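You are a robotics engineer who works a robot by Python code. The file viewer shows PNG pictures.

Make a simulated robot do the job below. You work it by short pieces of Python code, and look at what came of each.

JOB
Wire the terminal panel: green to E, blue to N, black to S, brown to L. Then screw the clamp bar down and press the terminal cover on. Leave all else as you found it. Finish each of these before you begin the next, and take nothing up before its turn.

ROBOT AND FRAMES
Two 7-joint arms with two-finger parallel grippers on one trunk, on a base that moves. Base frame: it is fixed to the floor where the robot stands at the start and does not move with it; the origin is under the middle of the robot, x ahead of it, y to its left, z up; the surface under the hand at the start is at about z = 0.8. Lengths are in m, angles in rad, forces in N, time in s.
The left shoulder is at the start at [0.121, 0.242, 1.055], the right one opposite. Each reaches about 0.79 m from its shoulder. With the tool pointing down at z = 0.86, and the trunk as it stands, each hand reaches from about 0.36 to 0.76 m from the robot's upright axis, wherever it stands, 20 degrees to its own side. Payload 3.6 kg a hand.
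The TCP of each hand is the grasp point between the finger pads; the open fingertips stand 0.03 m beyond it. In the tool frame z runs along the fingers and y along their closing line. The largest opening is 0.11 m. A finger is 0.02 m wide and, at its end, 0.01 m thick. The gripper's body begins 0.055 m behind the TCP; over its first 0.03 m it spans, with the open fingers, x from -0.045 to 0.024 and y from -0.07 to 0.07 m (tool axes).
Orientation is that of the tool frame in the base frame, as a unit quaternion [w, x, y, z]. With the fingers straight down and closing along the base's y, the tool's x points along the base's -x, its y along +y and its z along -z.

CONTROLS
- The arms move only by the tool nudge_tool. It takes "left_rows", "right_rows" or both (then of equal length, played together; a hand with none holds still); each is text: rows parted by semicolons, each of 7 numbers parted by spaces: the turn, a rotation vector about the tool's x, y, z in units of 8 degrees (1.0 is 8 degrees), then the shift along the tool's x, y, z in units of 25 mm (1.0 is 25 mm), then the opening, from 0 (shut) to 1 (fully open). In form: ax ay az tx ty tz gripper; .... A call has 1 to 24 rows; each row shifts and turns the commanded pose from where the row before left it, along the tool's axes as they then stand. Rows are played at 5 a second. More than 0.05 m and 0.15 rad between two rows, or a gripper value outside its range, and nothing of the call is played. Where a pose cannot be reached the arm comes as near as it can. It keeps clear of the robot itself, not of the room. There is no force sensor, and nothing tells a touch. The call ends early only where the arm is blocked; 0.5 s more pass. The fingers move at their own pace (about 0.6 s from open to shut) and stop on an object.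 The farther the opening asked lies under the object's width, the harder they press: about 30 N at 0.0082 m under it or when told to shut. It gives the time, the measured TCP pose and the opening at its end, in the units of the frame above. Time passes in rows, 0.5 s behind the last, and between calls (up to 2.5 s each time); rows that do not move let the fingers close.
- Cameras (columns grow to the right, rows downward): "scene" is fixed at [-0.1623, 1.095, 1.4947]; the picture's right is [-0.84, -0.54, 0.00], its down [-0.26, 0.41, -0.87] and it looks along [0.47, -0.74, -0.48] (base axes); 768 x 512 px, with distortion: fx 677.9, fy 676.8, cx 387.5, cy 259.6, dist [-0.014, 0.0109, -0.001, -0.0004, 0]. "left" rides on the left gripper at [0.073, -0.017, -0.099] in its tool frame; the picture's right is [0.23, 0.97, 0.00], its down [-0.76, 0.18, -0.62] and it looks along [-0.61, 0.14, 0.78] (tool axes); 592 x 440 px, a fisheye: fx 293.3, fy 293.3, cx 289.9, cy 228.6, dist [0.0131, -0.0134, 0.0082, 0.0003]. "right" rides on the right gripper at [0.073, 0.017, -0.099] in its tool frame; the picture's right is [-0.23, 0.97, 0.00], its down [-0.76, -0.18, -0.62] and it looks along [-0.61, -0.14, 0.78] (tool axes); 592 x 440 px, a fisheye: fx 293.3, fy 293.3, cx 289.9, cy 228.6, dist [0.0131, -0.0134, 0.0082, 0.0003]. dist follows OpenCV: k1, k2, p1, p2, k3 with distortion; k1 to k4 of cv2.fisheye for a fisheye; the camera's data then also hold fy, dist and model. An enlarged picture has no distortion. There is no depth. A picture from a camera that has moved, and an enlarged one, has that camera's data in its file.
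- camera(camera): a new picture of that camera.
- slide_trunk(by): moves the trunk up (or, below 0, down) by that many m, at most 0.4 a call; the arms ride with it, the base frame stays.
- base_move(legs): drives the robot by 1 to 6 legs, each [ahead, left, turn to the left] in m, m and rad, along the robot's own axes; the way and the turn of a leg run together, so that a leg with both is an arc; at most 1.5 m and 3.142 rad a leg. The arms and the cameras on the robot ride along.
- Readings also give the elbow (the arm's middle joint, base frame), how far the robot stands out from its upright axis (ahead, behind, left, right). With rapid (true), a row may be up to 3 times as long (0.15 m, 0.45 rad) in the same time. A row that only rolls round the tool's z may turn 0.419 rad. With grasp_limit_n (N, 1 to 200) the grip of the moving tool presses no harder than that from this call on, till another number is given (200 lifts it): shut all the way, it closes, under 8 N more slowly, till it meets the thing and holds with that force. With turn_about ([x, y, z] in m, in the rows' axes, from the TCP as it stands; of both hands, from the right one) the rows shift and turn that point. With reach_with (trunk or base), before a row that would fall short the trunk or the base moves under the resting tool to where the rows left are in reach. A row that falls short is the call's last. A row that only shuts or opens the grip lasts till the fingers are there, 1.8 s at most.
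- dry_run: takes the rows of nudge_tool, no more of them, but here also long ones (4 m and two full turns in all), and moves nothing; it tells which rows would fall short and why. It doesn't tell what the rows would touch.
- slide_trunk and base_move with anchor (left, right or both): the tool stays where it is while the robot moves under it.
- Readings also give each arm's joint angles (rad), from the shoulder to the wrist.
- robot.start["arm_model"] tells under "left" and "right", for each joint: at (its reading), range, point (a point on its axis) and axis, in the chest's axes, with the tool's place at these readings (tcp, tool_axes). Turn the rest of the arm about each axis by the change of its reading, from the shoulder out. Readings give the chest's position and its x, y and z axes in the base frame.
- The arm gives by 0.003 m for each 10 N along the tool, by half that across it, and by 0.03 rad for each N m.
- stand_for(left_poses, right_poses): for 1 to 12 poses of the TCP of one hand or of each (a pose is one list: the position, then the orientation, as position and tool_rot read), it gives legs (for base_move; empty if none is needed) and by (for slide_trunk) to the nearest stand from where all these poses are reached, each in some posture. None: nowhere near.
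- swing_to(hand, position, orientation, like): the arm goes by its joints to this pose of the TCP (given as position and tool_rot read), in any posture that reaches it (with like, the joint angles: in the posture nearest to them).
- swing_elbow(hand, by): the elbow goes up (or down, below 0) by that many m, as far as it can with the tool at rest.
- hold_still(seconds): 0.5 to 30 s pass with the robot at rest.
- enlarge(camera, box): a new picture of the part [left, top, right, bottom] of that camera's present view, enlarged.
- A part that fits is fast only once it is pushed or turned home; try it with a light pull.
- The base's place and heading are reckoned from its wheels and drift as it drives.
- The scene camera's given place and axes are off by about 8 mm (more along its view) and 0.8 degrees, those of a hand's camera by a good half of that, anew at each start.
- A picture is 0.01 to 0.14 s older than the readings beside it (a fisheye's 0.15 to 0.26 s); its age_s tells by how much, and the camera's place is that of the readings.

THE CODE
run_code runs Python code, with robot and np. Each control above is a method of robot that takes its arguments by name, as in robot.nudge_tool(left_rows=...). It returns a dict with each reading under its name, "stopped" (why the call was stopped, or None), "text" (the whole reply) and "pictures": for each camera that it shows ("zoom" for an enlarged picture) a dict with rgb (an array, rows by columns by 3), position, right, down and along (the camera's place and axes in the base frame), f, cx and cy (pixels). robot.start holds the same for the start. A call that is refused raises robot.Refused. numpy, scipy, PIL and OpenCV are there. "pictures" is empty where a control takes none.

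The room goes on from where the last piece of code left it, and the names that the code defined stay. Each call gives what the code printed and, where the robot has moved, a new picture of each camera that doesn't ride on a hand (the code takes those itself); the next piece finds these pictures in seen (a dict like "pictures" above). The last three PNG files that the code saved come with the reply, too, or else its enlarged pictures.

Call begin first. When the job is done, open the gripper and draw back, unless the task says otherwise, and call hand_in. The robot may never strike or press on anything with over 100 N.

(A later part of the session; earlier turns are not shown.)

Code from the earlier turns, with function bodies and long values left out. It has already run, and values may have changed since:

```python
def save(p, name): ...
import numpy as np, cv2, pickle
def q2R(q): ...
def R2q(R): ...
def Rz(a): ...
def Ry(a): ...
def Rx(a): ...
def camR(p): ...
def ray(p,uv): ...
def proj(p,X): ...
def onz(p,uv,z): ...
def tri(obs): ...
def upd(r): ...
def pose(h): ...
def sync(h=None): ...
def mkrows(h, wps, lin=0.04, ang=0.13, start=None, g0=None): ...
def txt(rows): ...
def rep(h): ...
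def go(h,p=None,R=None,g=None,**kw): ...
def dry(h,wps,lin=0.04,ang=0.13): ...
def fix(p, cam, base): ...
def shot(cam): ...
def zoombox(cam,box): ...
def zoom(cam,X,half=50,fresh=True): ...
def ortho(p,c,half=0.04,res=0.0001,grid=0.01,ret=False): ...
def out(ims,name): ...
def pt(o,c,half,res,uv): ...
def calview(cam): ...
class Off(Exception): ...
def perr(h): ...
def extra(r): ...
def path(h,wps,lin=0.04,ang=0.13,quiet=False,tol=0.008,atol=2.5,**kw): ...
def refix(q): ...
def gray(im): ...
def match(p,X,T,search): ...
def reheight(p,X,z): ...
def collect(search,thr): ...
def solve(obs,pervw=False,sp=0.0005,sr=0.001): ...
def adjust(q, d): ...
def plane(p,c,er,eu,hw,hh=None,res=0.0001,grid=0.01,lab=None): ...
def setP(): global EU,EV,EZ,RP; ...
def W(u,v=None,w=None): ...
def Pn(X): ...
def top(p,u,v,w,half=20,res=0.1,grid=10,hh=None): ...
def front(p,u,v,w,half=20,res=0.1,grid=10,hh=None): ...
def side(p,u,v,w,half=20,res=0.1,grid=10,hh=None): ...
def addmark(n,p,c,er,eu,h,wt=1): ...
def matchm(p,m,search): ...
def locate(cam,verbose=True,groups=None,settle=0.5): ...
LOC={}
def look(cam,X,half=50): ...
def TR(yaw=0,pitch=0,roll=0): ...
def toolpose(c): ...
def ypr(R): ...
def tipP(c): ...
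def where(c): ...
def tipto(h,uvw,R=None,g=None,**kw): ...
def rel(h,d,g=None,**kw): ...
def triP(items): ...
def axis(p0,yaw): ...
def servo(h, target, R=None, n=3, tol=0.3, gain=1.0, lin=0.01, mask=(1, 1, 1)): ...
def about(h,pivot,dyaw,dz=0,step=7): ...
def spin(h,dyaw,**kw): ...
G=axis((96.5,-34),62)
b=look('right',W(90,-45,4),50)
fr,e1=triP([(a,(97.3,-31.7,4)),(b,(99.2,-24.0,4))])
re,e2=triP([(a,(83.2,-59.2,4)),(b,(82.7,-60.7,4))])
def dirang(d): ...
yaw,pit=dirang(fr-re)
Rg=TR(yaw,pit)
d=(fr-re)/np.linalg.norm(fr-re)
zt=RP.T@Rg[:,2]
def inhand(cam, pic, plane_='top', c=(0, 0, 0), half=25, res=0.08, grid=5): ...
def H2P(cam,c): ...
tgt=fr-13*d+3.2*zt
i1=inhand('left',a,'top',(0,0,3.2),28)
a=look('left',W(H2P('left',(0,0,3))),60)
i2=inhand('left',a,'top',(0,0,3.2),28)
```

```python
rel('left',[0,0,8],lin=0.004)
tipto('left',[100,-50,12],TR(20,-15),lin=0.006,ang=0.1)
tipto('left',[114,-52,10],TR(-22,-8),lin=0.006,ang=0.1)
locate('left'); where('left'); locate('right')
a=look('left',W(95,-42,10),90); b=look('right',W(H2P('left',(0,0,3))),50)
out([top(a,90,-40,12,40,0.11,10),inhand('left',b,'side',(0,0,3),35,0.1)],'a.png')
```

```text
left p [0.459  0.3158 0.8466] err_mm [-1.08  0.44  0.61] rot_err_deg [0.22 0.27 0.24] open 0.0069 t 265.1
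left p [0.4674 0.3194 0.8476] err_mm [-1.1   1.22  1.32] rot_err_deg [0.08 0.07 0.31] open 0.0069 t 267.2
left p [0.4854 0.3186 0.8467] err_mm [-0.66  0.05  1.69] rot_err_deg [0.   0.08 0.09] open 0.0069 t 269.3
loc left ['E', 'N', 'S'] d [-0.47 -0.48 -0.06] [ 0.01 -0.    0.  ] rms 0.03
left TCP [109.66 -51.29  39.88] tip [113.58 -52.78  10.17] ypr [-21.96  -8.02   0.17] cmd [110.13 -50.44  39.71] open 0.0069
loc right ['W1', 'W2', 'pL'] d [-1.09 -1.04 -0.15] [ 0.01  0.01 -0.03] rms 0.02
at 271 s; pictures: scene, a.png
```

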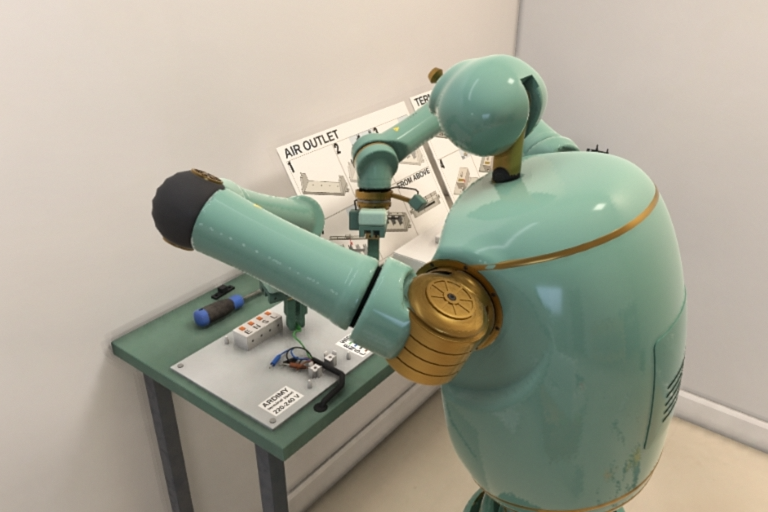

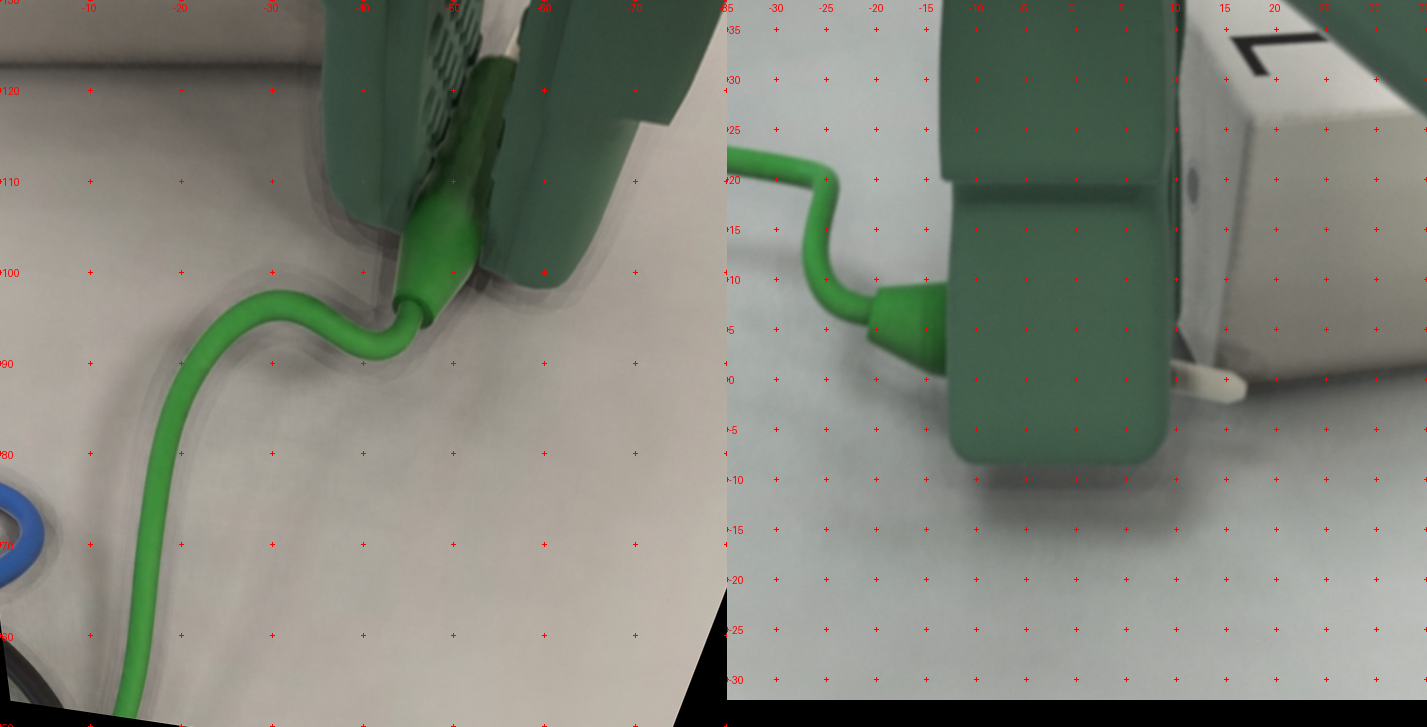

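```python
tipto('left',[121,-64,10],TR(-28,-12),lin=0.005,ang=0.1)
tipto('left',[118,-62,2.8],lin=0.004)
go('left',None,None,0.14)
locate('left'); where('left'); locate('right')
a=look('left',W(105,-55,4),80); b=look('right',W(105,-55,4),50)
rel('left',[0,0,22],lin=0.006)
locate('left'); where('left'); locate('right')
c=look('left',W(110,-55,4),70); b=look('right',W(110,-55,4),50)
out([top(a,110,-55,4,30,0.1,5),top(c,110,-55,4,30,0.1,5),top(b,110,-55,4,30,0.1,5)],'a.png')
```

```text
left p [0.4894 0.307  0.8462] err_mm [-0.87 -0.4   1.56] rot_err_deg [-0.02  0.12  0.12] open 0.0069 t 274.8
left p [0.4871 0.3104 0.837 ] err_mm [-0.4   0.69 -0.44] rot_err_deg [-0.02  0.12  0.12] open 0.0069 t 275.9
left p [0.4869 0.3105 0.8368] err_mm [-0.6   0.79 -0.64] rot_err_deg [-0.02  0.12  0.12] open 0.016 t 276.7
loc left ['E', 'N', 'S'] d [0.02 0.85 0.69] [-0.01 -0.01 -0.  ] rms 0.01
left TCP [112.   -59.27  32.3 ] tip [117.42 -62.22   2.94] ypr [-27.94 -11.88  -0.12] cmd [112.49 -59.07  32.14] open 0.016
loc right ['W1', 'W2', 'pL'] d [-1.08 -1.07 -0.15] [ 0.01  0.   -0.02] rms 0.02
left p [0.4861 0.3088 0.8617] err_mm [-1.4  -0.91  2.26] rot_err_deg [-0.02  0.12  0.12] open 0.016 t 279.8
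loc left ['E', 'N', 'S', 'L'] d [ 0.74 -0.62  0.09] [ 0.    0.   -0.01] rms 0.02
left TCP [112.17 -60.18  54.91] tip [117.57 -63.09  25.54] ypr [-27.93 -11.79  -0.09] cmd [112.49 -59.07  54.14] open 0.016
loc right ['W1', 'W2', 'pL'] d [-1.07 -1.06 -0.14] [ 0.01  0.01 -0.03] rms 0.02
at 282 s; pictures: scene, a.png
```

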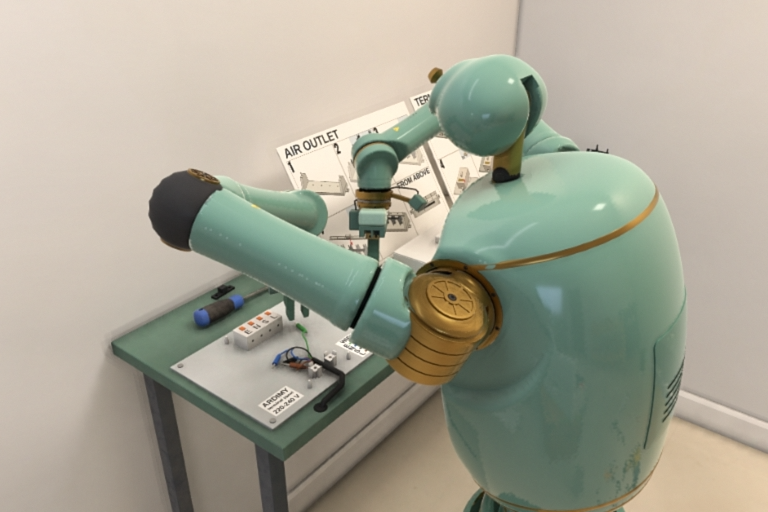

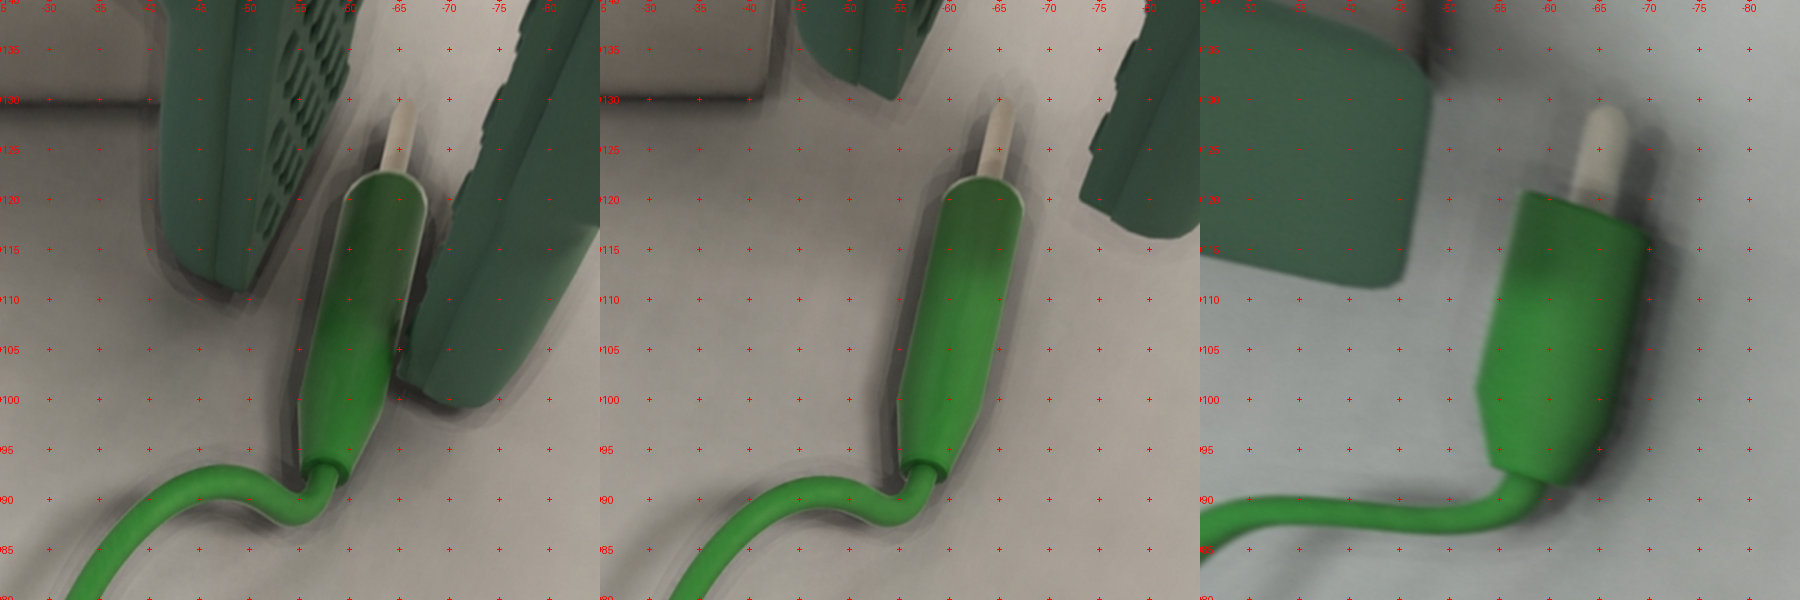

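```python
G=axis((119,-63.3),-12)
tipto('left',G(-13,0,14),TR(-12,0),0.125)
servo('left',G(-13,0,12),n=1)
rel('left',[0,0,-9.5],lin=0.004)
servo('left',G(-13,0,0.7),n=2,lin=0.003)
a=look('left',W(H2P('left',(0,0,3))),60); i1=inhand('left',a,'top',(0,0,3.2),28)
go('left',None,None,0.0)
rel('left',[0,0,11],lin=0.004)
locate('left'); where('left'); locate('right')
b=look('right',W(H2P('left',(0,0,3))),50)
out([i1,inhand('left',b,'side',(0,0,3),35,0.1)],'a.png')
```

```text
left p [0.4803 0.3089 0.8509] err_mm [-0.86  0.05  1.6 ] rot_err_deg [0.15 0.21 0.22] open 0.0139 t 285.6
left TCP [106.54 -60.99  41.46] tip [106.46 -60.96  11.46] ypr [-12.07   0.17   0.03] cmd [106.98 -60.04  41.72] open 0.0139
left p [0.4798 0.3096 0.8386] err_mm [-2.12  0.28  1.08] rot_err_deg [ 0.02  0.11 -0.01] open 0.0139 t 288.7
left TCP [105.63 -60.69  30.32] tip [105.55 -60.67   0.32] ypr [-12.13   0.17   0.  ] cmd [107.08 -59.14  31.17] open 0.0139
left p [0.4802 0.3102 0.8368] err_mm [-1.91 -0.02  0.33] rot_err_deg [ 0.02  0.11 -0.01] open 0.0071 t 292.9
left p [0.4812 0.3104 0.8488] err_mm [-0.91  0.18  1.33] rot_err_deg [ 0.02  0.11 -0.01] open 0.0071 t 294.0
loc left ['E', 'N', 'S'] d [ 0.35 -0.98 -0.37] [ 0.01  0.01 -0.01] rms 0.02
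left TCP [106.44 -59.6   41.74] tip [106.34 -59.57  11.74] ypr [-12.03   0.19   0.  ] cmd [107.08 -59.14  42.17] open 0.0071
loc right ['W1', 'W2', 'pL'] d [-1.09 -1.04 -0.14] [ 0.01  0.01 -0.03] rms 0.02
at 296 s; pictures: scene, a.png
```

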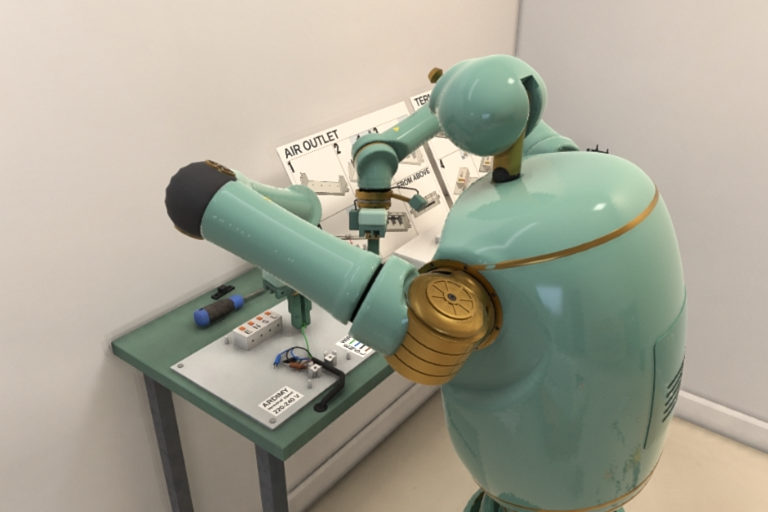

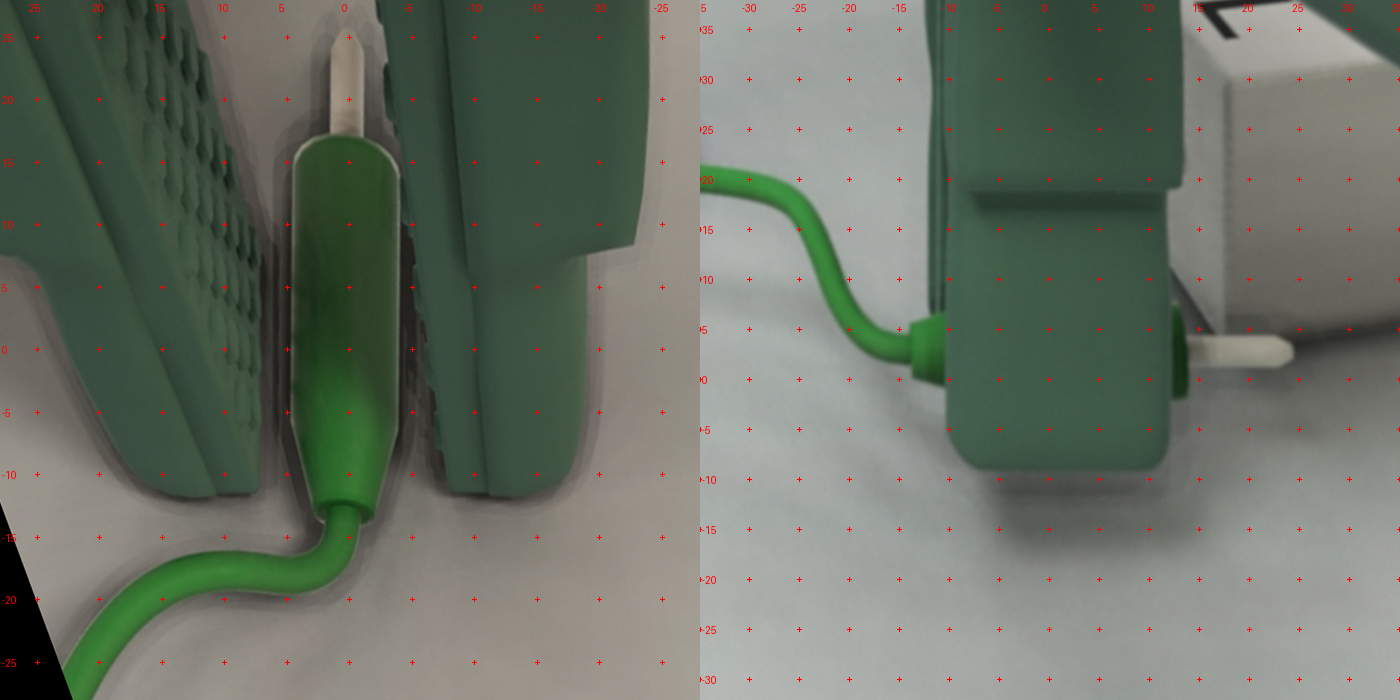

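```python
tipto('left',[100,-45,22],TR(-5,0),lin=0.008)
tipto('left',[102,30.2,22],TR(0,0),lin=0.008)
tipto('left',[102,30.2,13.1],lin=0.004)
go('right',W(125,-150,62),TR(35,0,15))
servo('left',[102,30.2,13.1],n=2,lin=0.003); locate('right')
a=look('left',W(H2P('left',(0,0,3))),60); b=look('right',W(H2P('left',(15,0,3))),50)
out([inhand('left',a,'top',(5,0,2.9),28),inhand('left',b,'side',(15,0,3),28,0.08)],'a.png')
out([LOC['left'],LOC['right']],'b.png'); print(Pn(b['position']))
```

```text
left p [0.476  0.3246 0.8587] err_mm [-0.56 -0.42  1.4 ] rot_err_deg [ 0.13  0.1  -0.2 ] open 0.0071 t 299.4
left p [0.485  0.3998 0.8577] err_mm [-1.47  0.21  0.4 ] rot_err_deg [-0.22  0.13  0.09] open 0.0071 t 301.8
left p [0.4864 0.3994 0.8495] err_mm [-0.07 -0.19  1.1 ] rot_err_deg [-0.22  0.13  0.09] open 0.0071 t 303.0
right p [0.4924 0.2149 0.869 ] err_mm [ 2.05 -3.07  1.7 ] rot_err_deg [-0.08  0.15 -0.07] open 0.0001 t 304.1
left TCP [102.13  30.07  42.88] tip [102.09  29.98  12.88] ypr [-0.05  0.09 -0.18] cmd [102.8   30.17  43.87] open 0.0071
loc right ['W1', 'E', 'N', 'S', 'L', 'pR', 'pL'] d [-0.84  1.33  0.83] [-0.04  0.   -0.03] rms 0.02
[  72.0566 -203.9115  154.9012]
at 309 s; pictures: scene, a.png, b.png
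```

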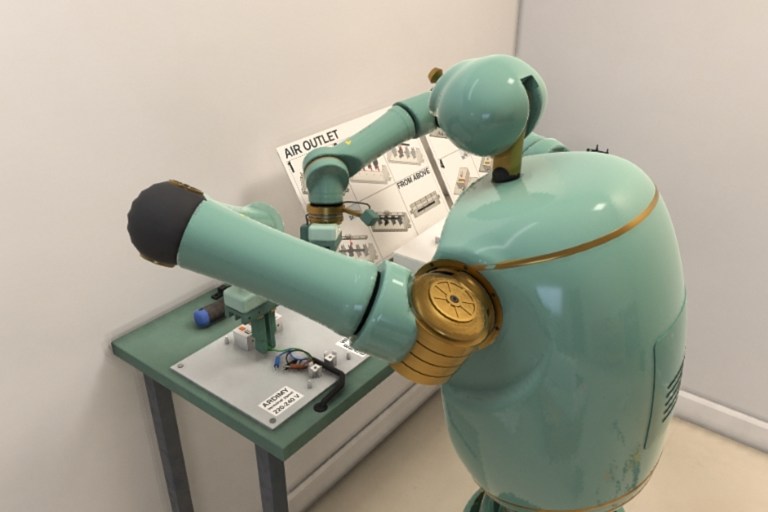

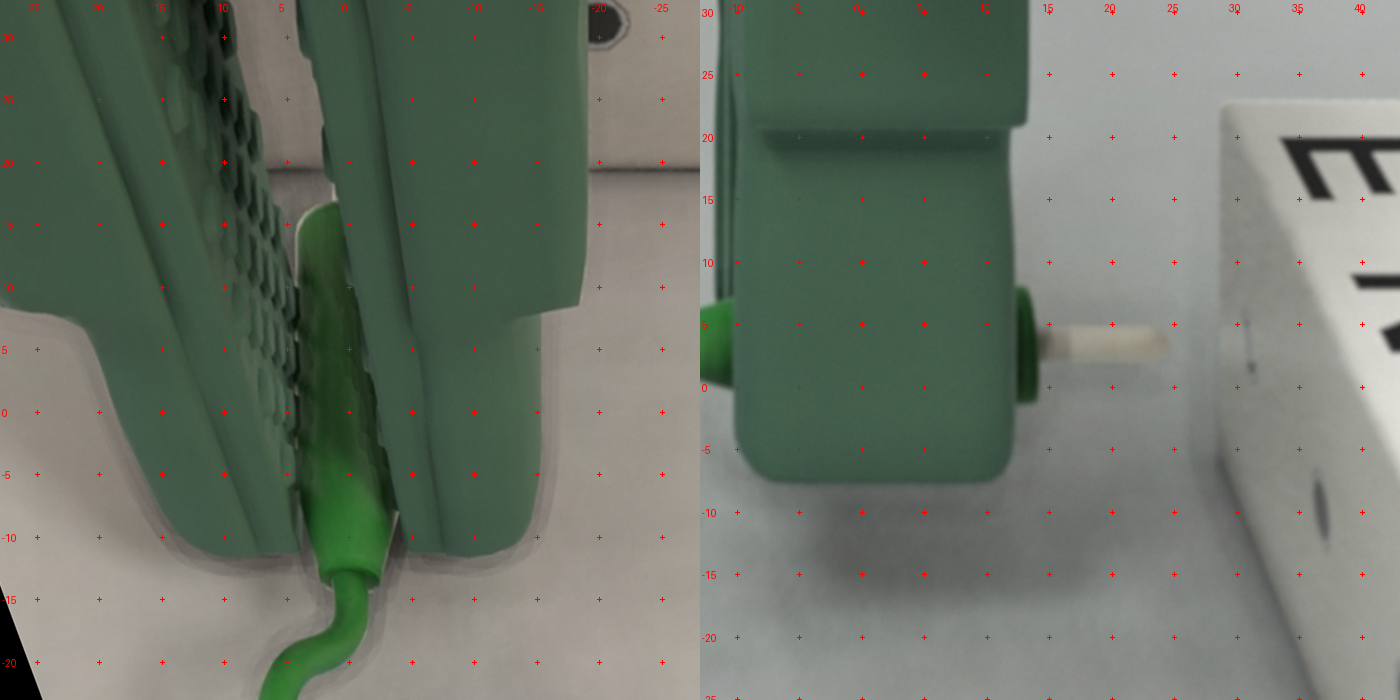

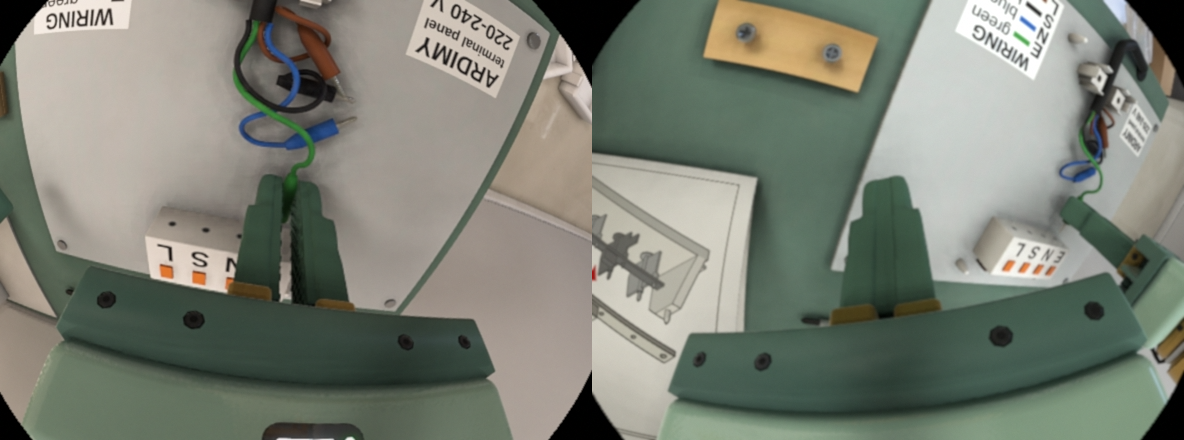

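```python
def sideview(c=(15,0,3),half=22,res=0.07):
    locate('right',verbose=False,settle=0); b=look('right',W(H2P('left',c)),50); return inhand('left',b,'side',c,half,res)
rel('left',[4.5,0,0],lin=0.002)
servo('left',[107,30.2,12.75],n=3,tol=0.2,lin=0.003,mask=(0,1,1))
i1=sideview()
rel('left',[5.5,0,0],lin=0.001); locate('left',verbose=False); where('left')
i2=sideview()
out([i1,i2],'a.png')
```

```text
left p [0.4912 0.3986 0.8512] err_mm [-0.54 -0.4   2.03] rot_err_deg [-0.22  0.13  0.09] open 0.0071 t 312.3
left TCP [106.28  30.41  42.63] tip [106.21  30.33  12.63] ypr [-0.05  0.13 -0.16] cmd [107.3   30.58  43.23] open 0.0071
left p [0.4962 0.3996 0.8487] err_mm [-1.05  0.77  0.17] rot_err_deg [ 0.23 -0.01  0.21] open 0.0071 t 319.5
left TCP [111.79  30.21  42.5 ] tip [111.83  30.3   12.5 ] ypr [-0.01 -0.08  0.16] cmd [112.8   30.58  43.23] open 0.0071
at 321 s; pictures: scene, a.png
```

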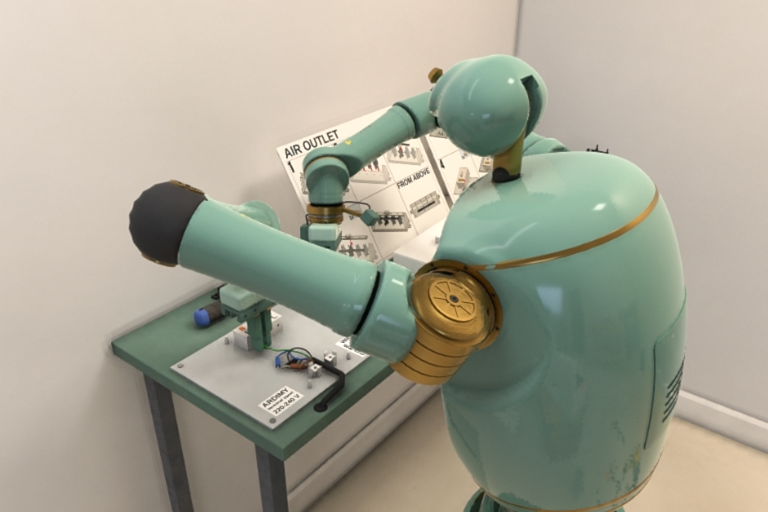

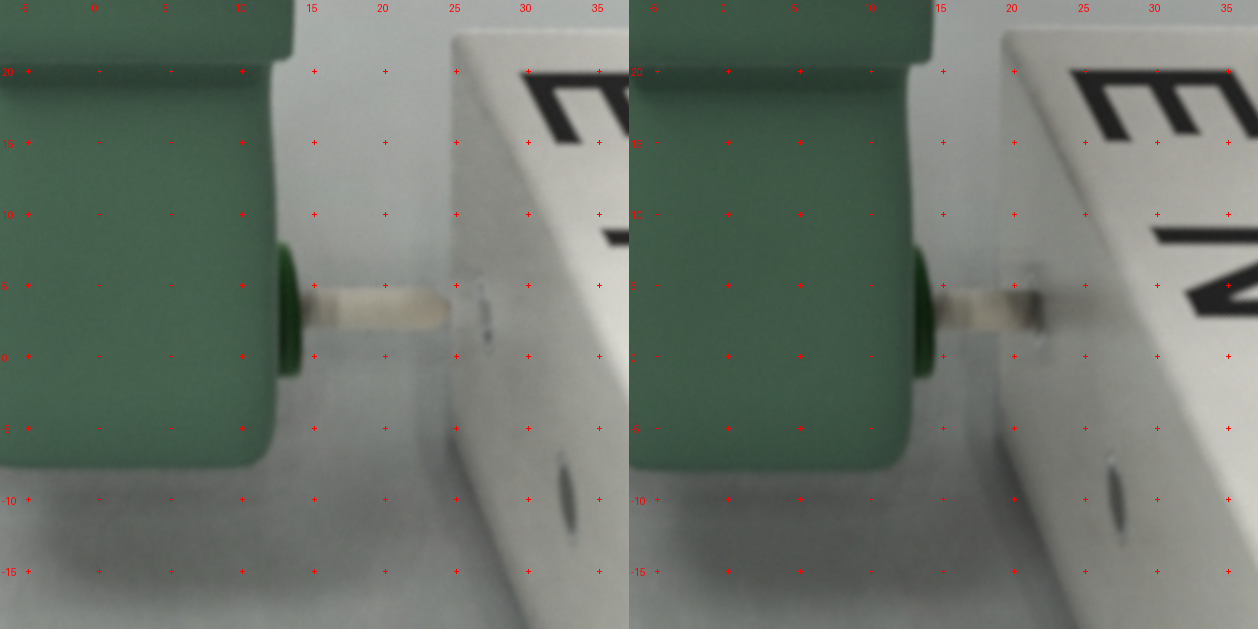

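```python
ims=[]
for dd in [2.5,2.5,2.5]:
    rel('left',[dd,0,0],lin=0.001,quiet=True); locate('left',verbose=False); where('left'); ims.append(sideview(half=18))
out(ims,'a.png')
```

```text
left TCP [113.76  30.17  42.49] tip [113.78  30.28  12.49] ypr [-0.04 -0.05  0.2 ] cmd [115.3   30.58  43.23] open 0.0071
left TCP [114.95  30.21  42.57] tip [114.9   30.28  12.57] ypr [-0.13  0.11  0.14] cmd [117.8   30.58  43.23] open 0.0071
left TCP [116.45  29.75  43.29] tip [116.31  29.84  13.29] ypr [-0.04  0.27  0.18] cmd [120.3   30.58  43.23] open 0.0071
at 330 s; pictures: scene, a.png
```

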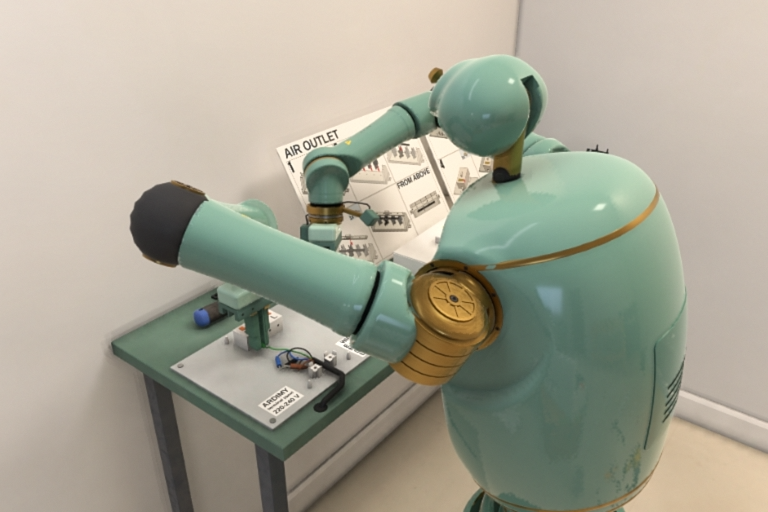

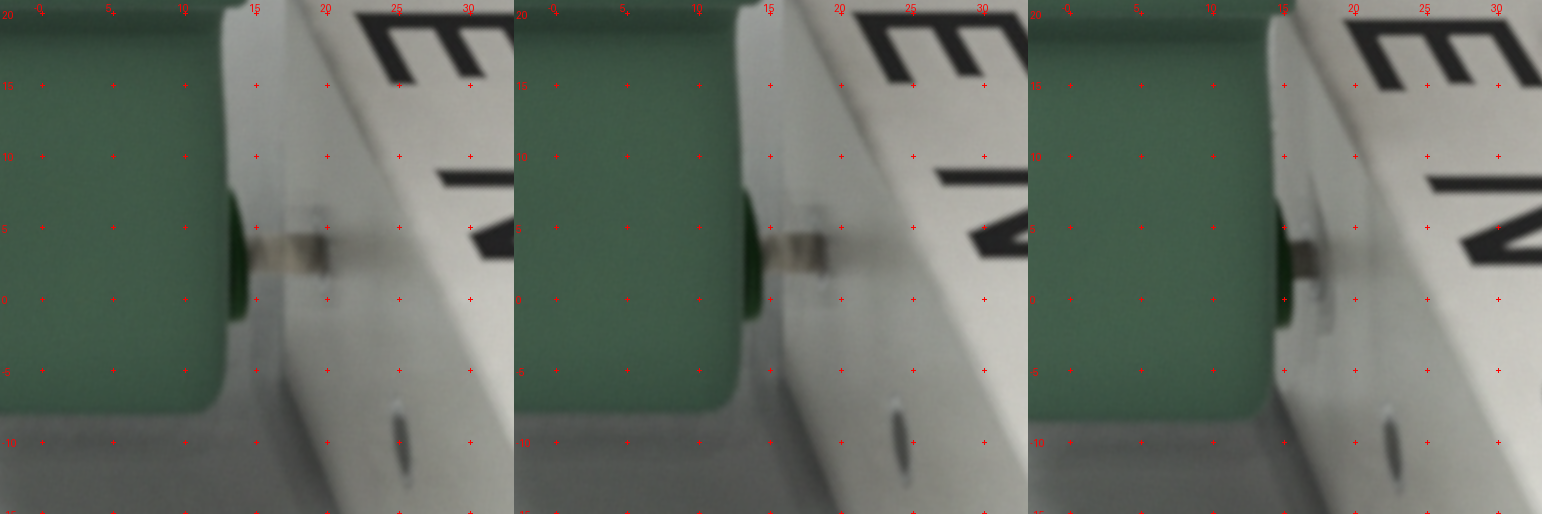

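```python
def sideP(v,half=14,res=0.05,u=130):
    locate('right',verbose=False,settle=0); b=look('right',W(u,v,16),50); return side(b,u,v,16,half,res,5)
ims=[]
for dd in [1.5,1.2]:
    rel('left',[dd,0,0],lin=0.001,quiet=True); locate('left'); where('left'); print(Pn(pose('left')[0])); ims.append(sideP(30.2))
out(ims,'a.png')
```

```text
loc left ['A1', 'A2', 'S', 'L'] d [-0.27 -0.04  0.74] [-0.   -0.02  0.05] rms 0.01
left TCP [118.91  30.15  42.5 ] tip [118.84  30.27  12.5 ] ypr [-0.02  0.13  0.24] cmd [121.8   30.58  43.23] open 0.0071
[119.1003  30.4136  45.3   ]
loc left ['S', 'L'] d [-0.07 -0.08  0.35] [0. 0. 0.] rms 0.02
left TCP [119.91  30.21  42.55] tip [119.85  30.27  12.55] ypr [-0.01  0.12  0.11] cmd [123.    30.58  43.23] open 0.0071
[119.8385  30.0896  43.9   ]
at 337 s; pictures: scene, a.png
```

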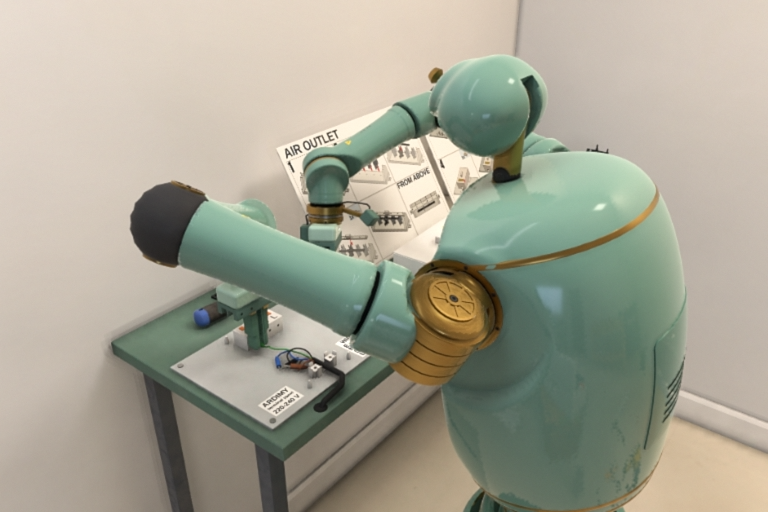

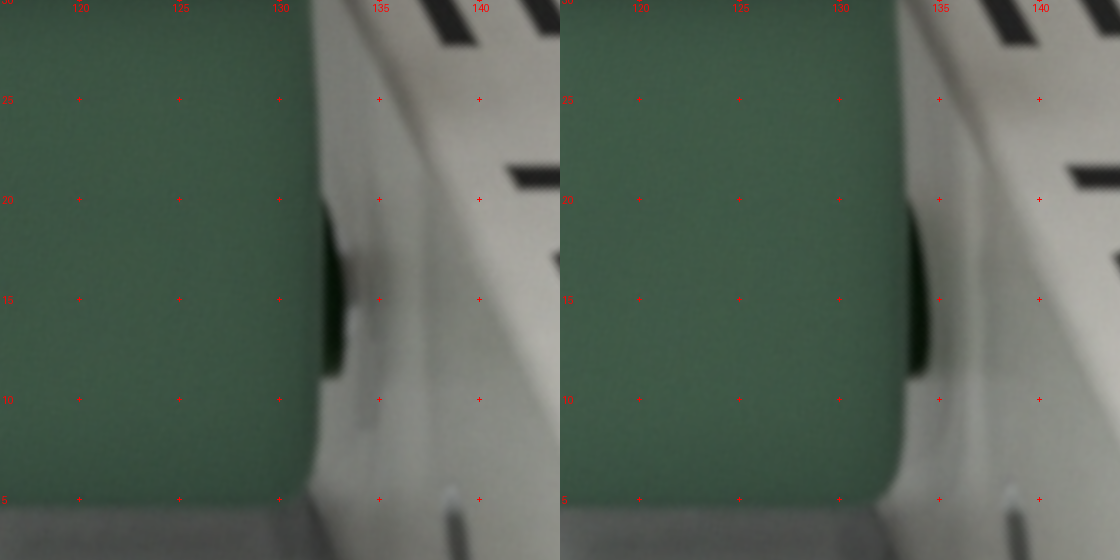

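```python
ims=[]
for dd in [1.5,-3.5,-2.0]:
    rel('left',[dd,0,0],lin=0.001,quiet=True); locate('left'); where('left'); ims.append(sideP(30.2))
out(ims,'a.png')
```

```text
loc left ['S', 'L'] d [ 1.07 -0.39  0.61] [ 0.01  0.01 -0.  ] rms 0.02
left TCP [120.12  30.12  42.66] tip [119.99  30.28  12.66] ypr [-0.    0.25  0.3 ] cmd [124.5   30.58  43.23] open 0.0071
loc left ['S', 'L'] d [0.04 0.04 0.13] [-0.  0. -0.] rms 0.01
left TCP [120.1   30.09  42.22] tip [120.2   30.19  12.22] ypr [ 0.02 -0.19  0.2 ] cmd [121.    30.58  43.23] open 0.0071
loc left ['A1', 'A2', 'S', 'L'] d [0.42 0.84 0.96] [-0.01 -0.01  0.05] rms 0.01
left TCP [119.8   30.01  42.21] tip [120.02  30.17  12.22] ypr [ 0.12 -0.42  0.29] cmd [119.    30.58  43.23] open 0.0071
at 346 s; pictures: scene, a.png
```

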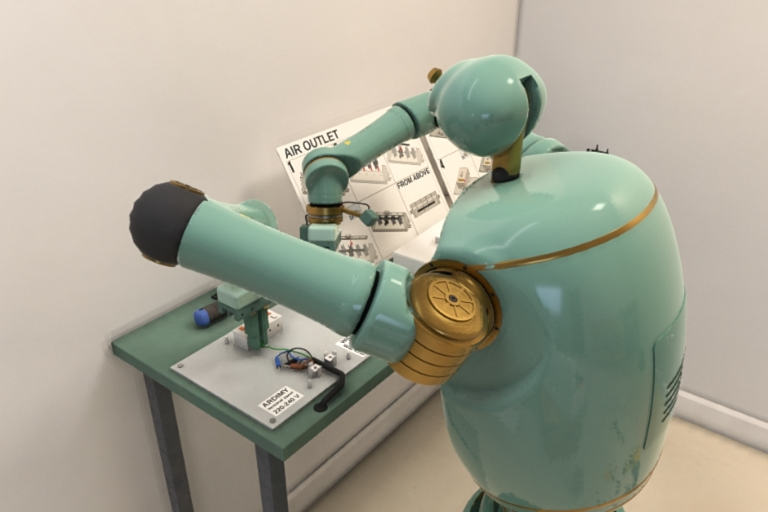

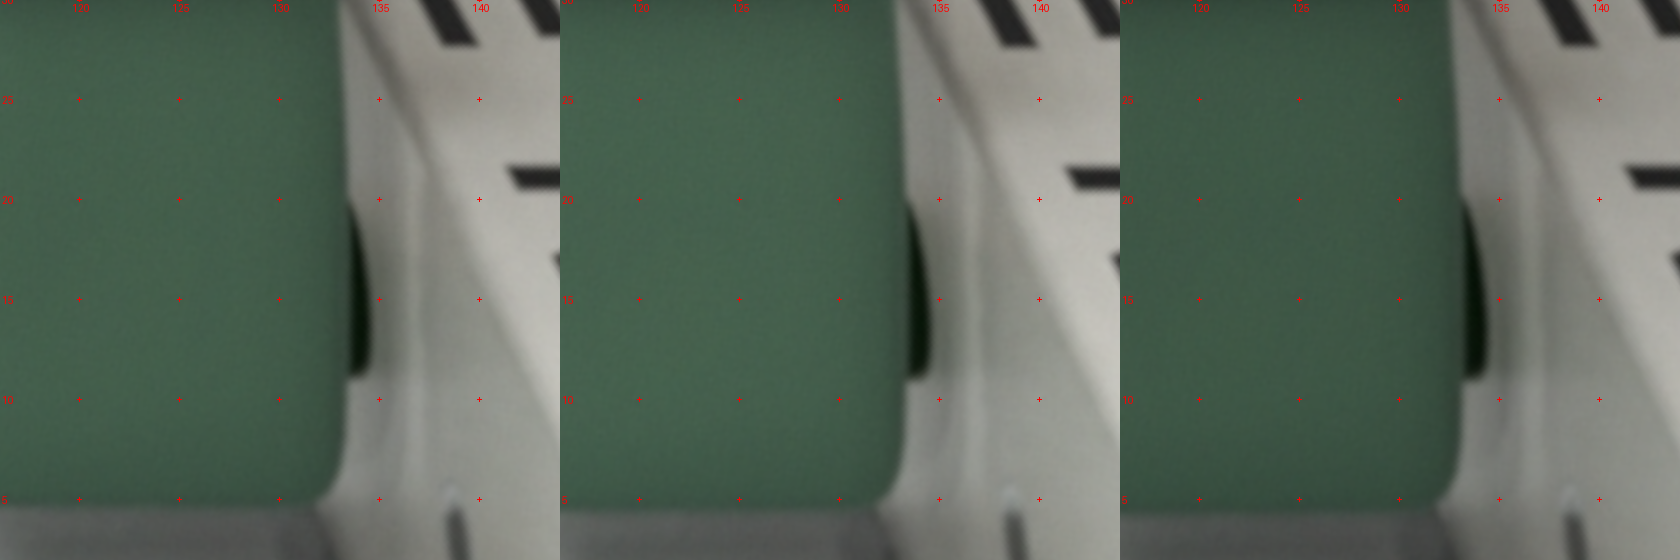

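```python
rel('left',[4,0,0],lin=0.002,quiet=True); rel('left',[-2,0,0],lin=0.002,quiet=True)
go('left',None,None,0.125); rel('left',[0,0,30],lin=0.006)
tipto('left',[75,15,45],TR(0,25))
locate('left'); a=look('left',W(70,10,5),105)
locate('right'); b=look('right',W(70,10,5),70)
out([top(a,75,12,4,62,0.14,10),top(b,75,12,4,62,0.14,10)],'a.png')
```

```text
left p [0.5048 0.3973 0.8491] err_mm [-0.6  -0.66  0.57] rot_err_deg [ 0.12  0.11 -0.02] open 0.0141 t 349.7
left p [0.5034 0.3984 0.8793] err_mm [-2.    0.44  0.77] rot_err_deg [0.12 0.11 0.09] open 0.0141 t 351.3
left p [0.4687 0.3843 0.8781] err_mm [-1.93 -1.68  0.61] rot_err_deg [0.08 0.09 0.05] open 0.0141 t 352.6
loc left ['W1', 'W2', 'A1', 'A2', 'pR', 'pL'] d [ 0.48 -0.07  0.45] [-0.    0.05 -0.02] rms 0.02
loc right ['W1', 'E', 'N', 'S', 'L', 'pR', 'pL'] d [-0.7   0.96  0.87] [-0.02 -0.01 -0.  ] rms 0.02
at 355 s; pictures: scene, a.png
```

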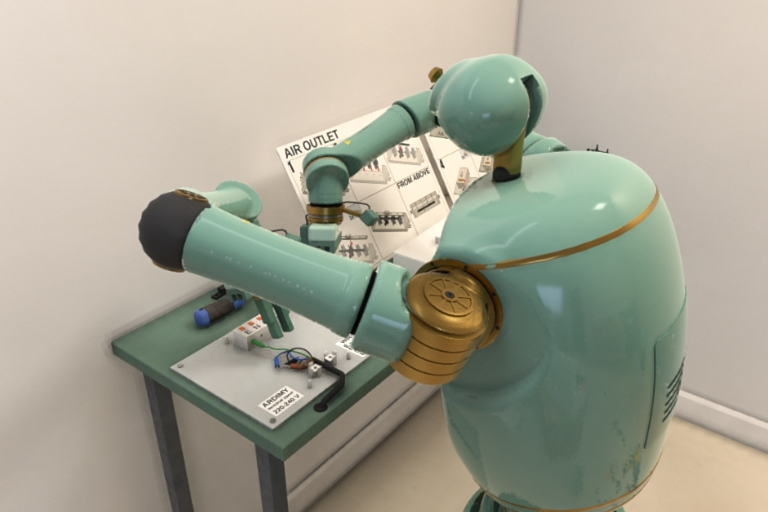

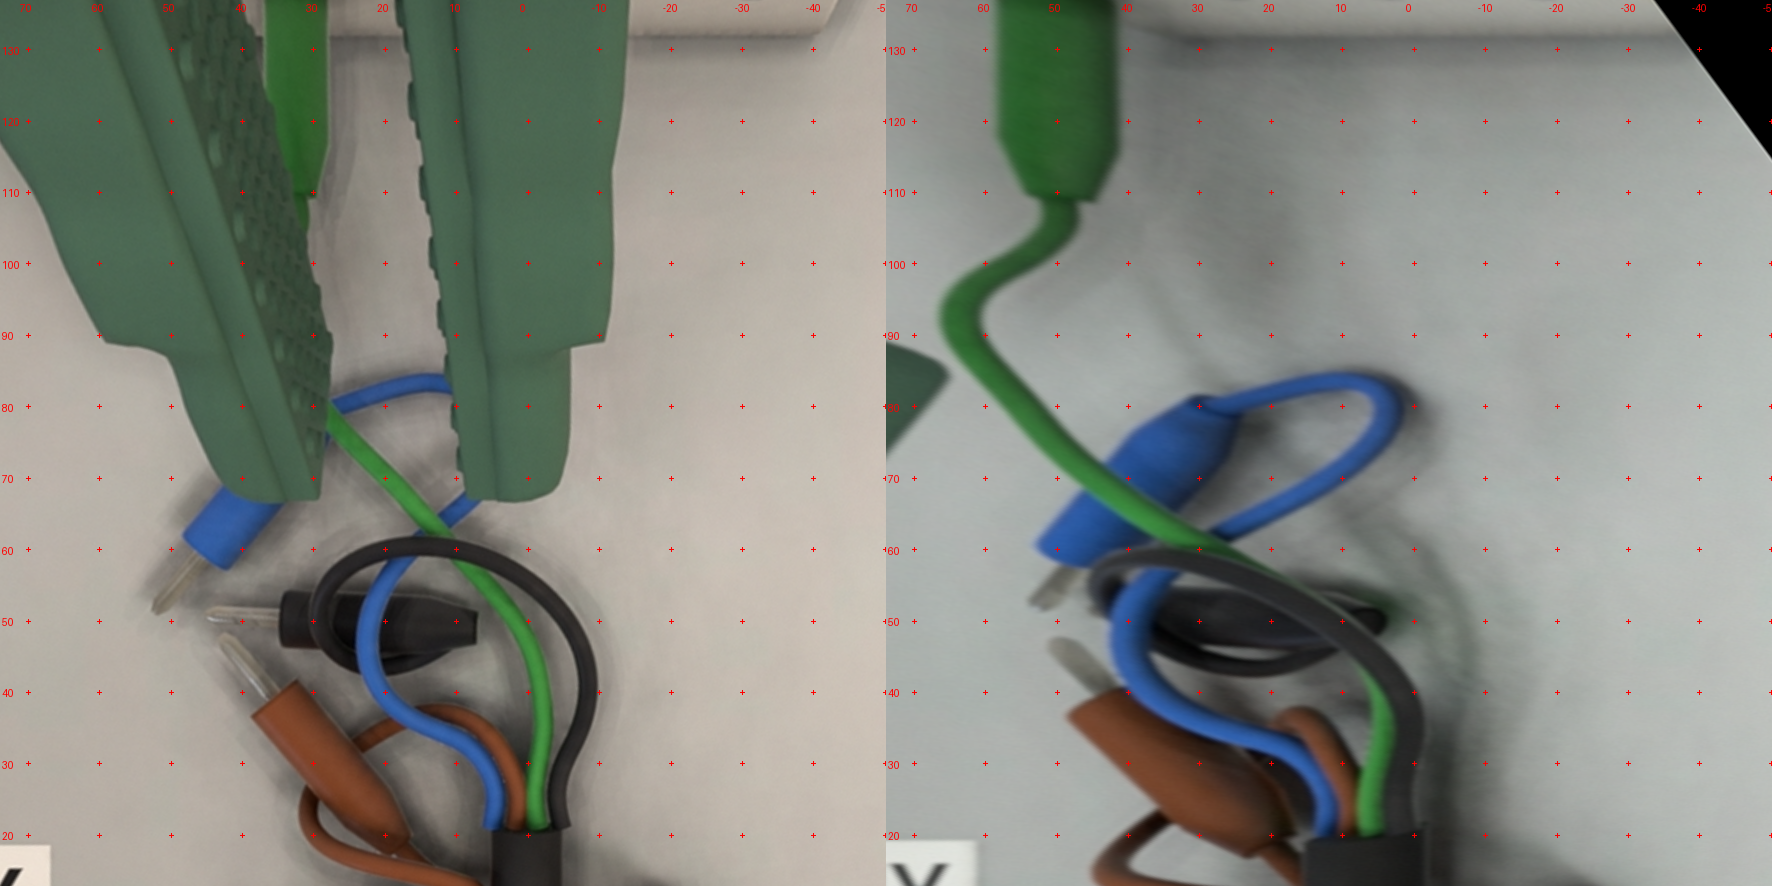

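```python
tipto('left',[67,38,42],TR(-45,0),0.11)
locate('left'); where('left'); a=look('left',W(62,32,5),75)
locate('right'); b=look('right',W(62,32,5),50)
out([top(a,62,32,4,35,0.09,5),top(b,62,32,4,35,0.09,5)],'a.png'); print(Pn(a['position']),Pn(b['position']))
```

```text
left p [0.4519 0.4111 0.8771] err_mm [-0.59  0.06 -0.2 ] rot_err_deg [ 0.36 -0.04 -0.03] open 0.012 t 359.2
loc left ['W1', 'W2', 'A2', 'pR', 'pL'] d [-0.12  1.46  0.06] [-0.01 -0.   -0.01] rms 0.01
left TCP [66.1  37.51 72.15] tip [66.08 37.7  42.15] ypr [-45.02   0.3    0.23] cmd [67. 38. 72.] open 0.012
loc right ['W1', 'E', 'N', 'S', 'L', 'pR', 'pL'] d [-0.65  0.92  0.86] [-0.02 -0.01 -0.  ] rms 0.02
[ -1.6084  79.8953 171.3557] [  72.4594 -203.6126  154.6061]
at 361 s; pictures: scene, a.png
```

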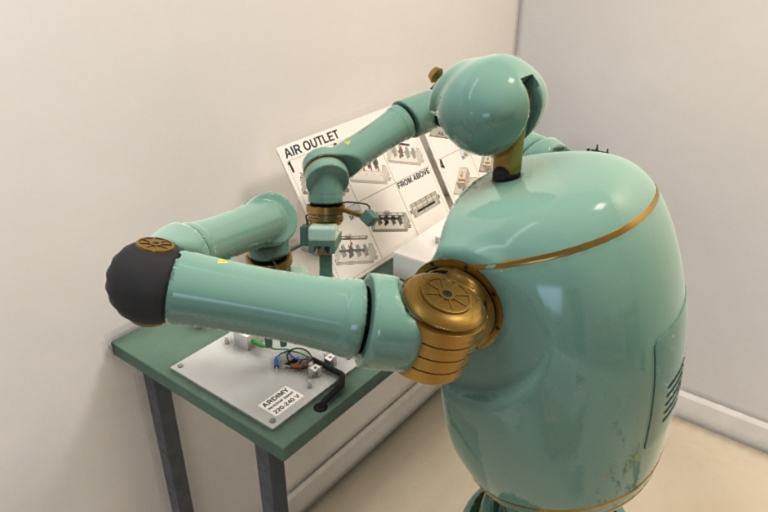

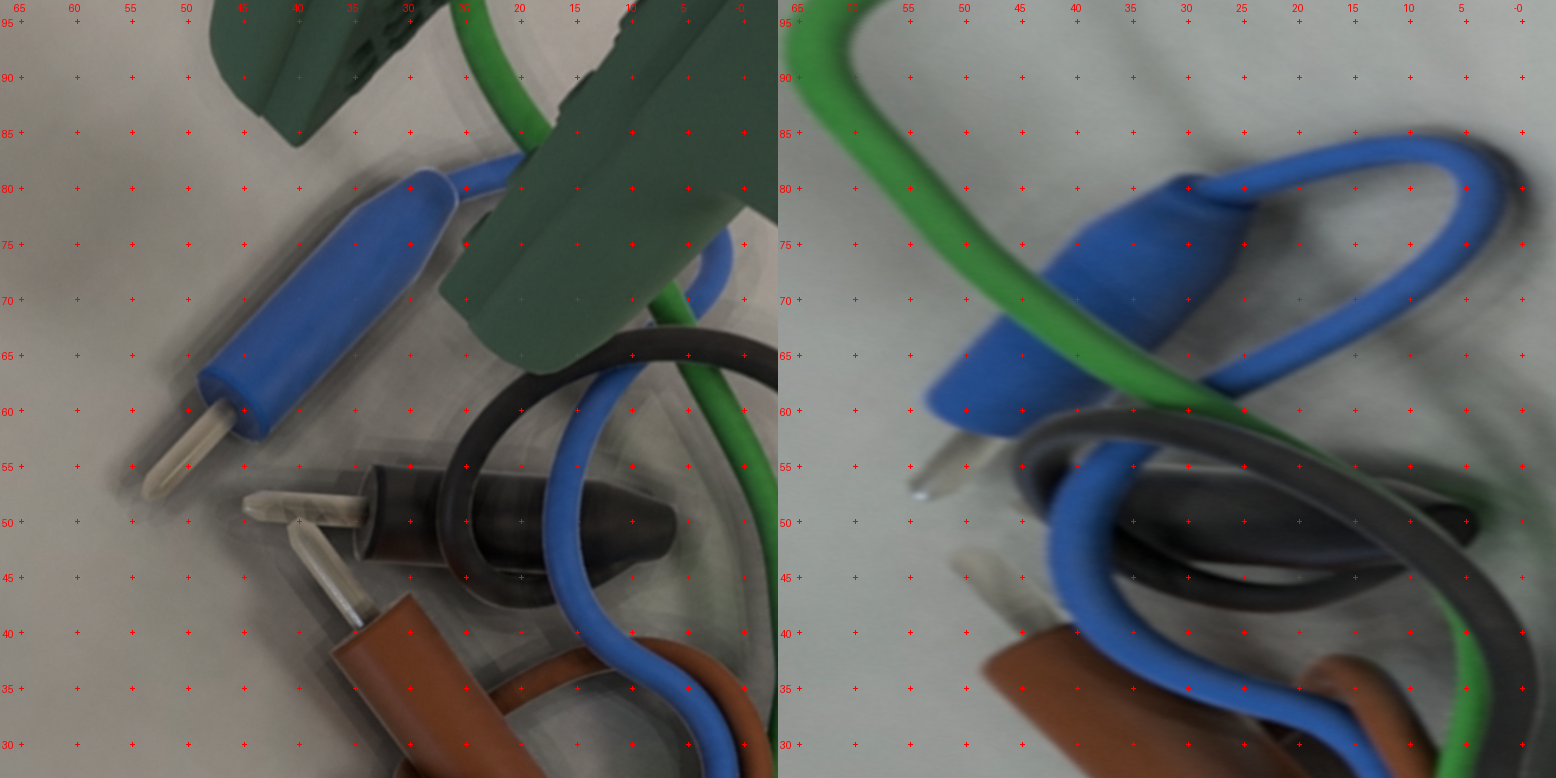

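```python
G=axis((59.7,46.3),137)
tipto('left',G(-12,-4,30),TR(-43,0),0.095,lin=0.01)
servo('left',G(-12,-4,29),n=1)
rel('left',[0,0,-18],lin=0.004)
rel('left',G(-12,0,0)-G(-12,-4,0),lin=0.003,quiet=True); rel('left',G(-17.5,0,0)-G(-12,0,0),lin=0.003,quiet=True)
servo('left',G(-17.5,0,10.5),n=2)
a=look('left',W(62,32,5),75)
out([top(a,62,32,4,35,0.09,5),inhand('left',a,'top',(-5,0,-6.5),28)],'a.png')
```

```text
left p [0.4562 0.4141 0.8655] err_mm [-0.79  0.48  0.2 ] rot_err_deg [0.1  0.21 0.28] open 0.0098 t 364.9
left TCP [70.27 41.31 59.  ] tip [70.25 41.35 29.  ] ypr [-42.86   0.08   0.03] cmd [72.12 41.64 59.26] open 0.0098
left p [0.4573 0.4145 0.8486] err_mm [-0.66  0.39  2.04] rot_err_deg [0.1  0.21 0.28] open 0.0098 t 368.7
left TCP [72.09 33.99 40.25] tip [72.01 34.05 10.25] ypr [-42.82   0.2   -0.02] cmd [73.97 34.36 39.91] open 0.0098
at 374 s; pictures: scene, a.png
```

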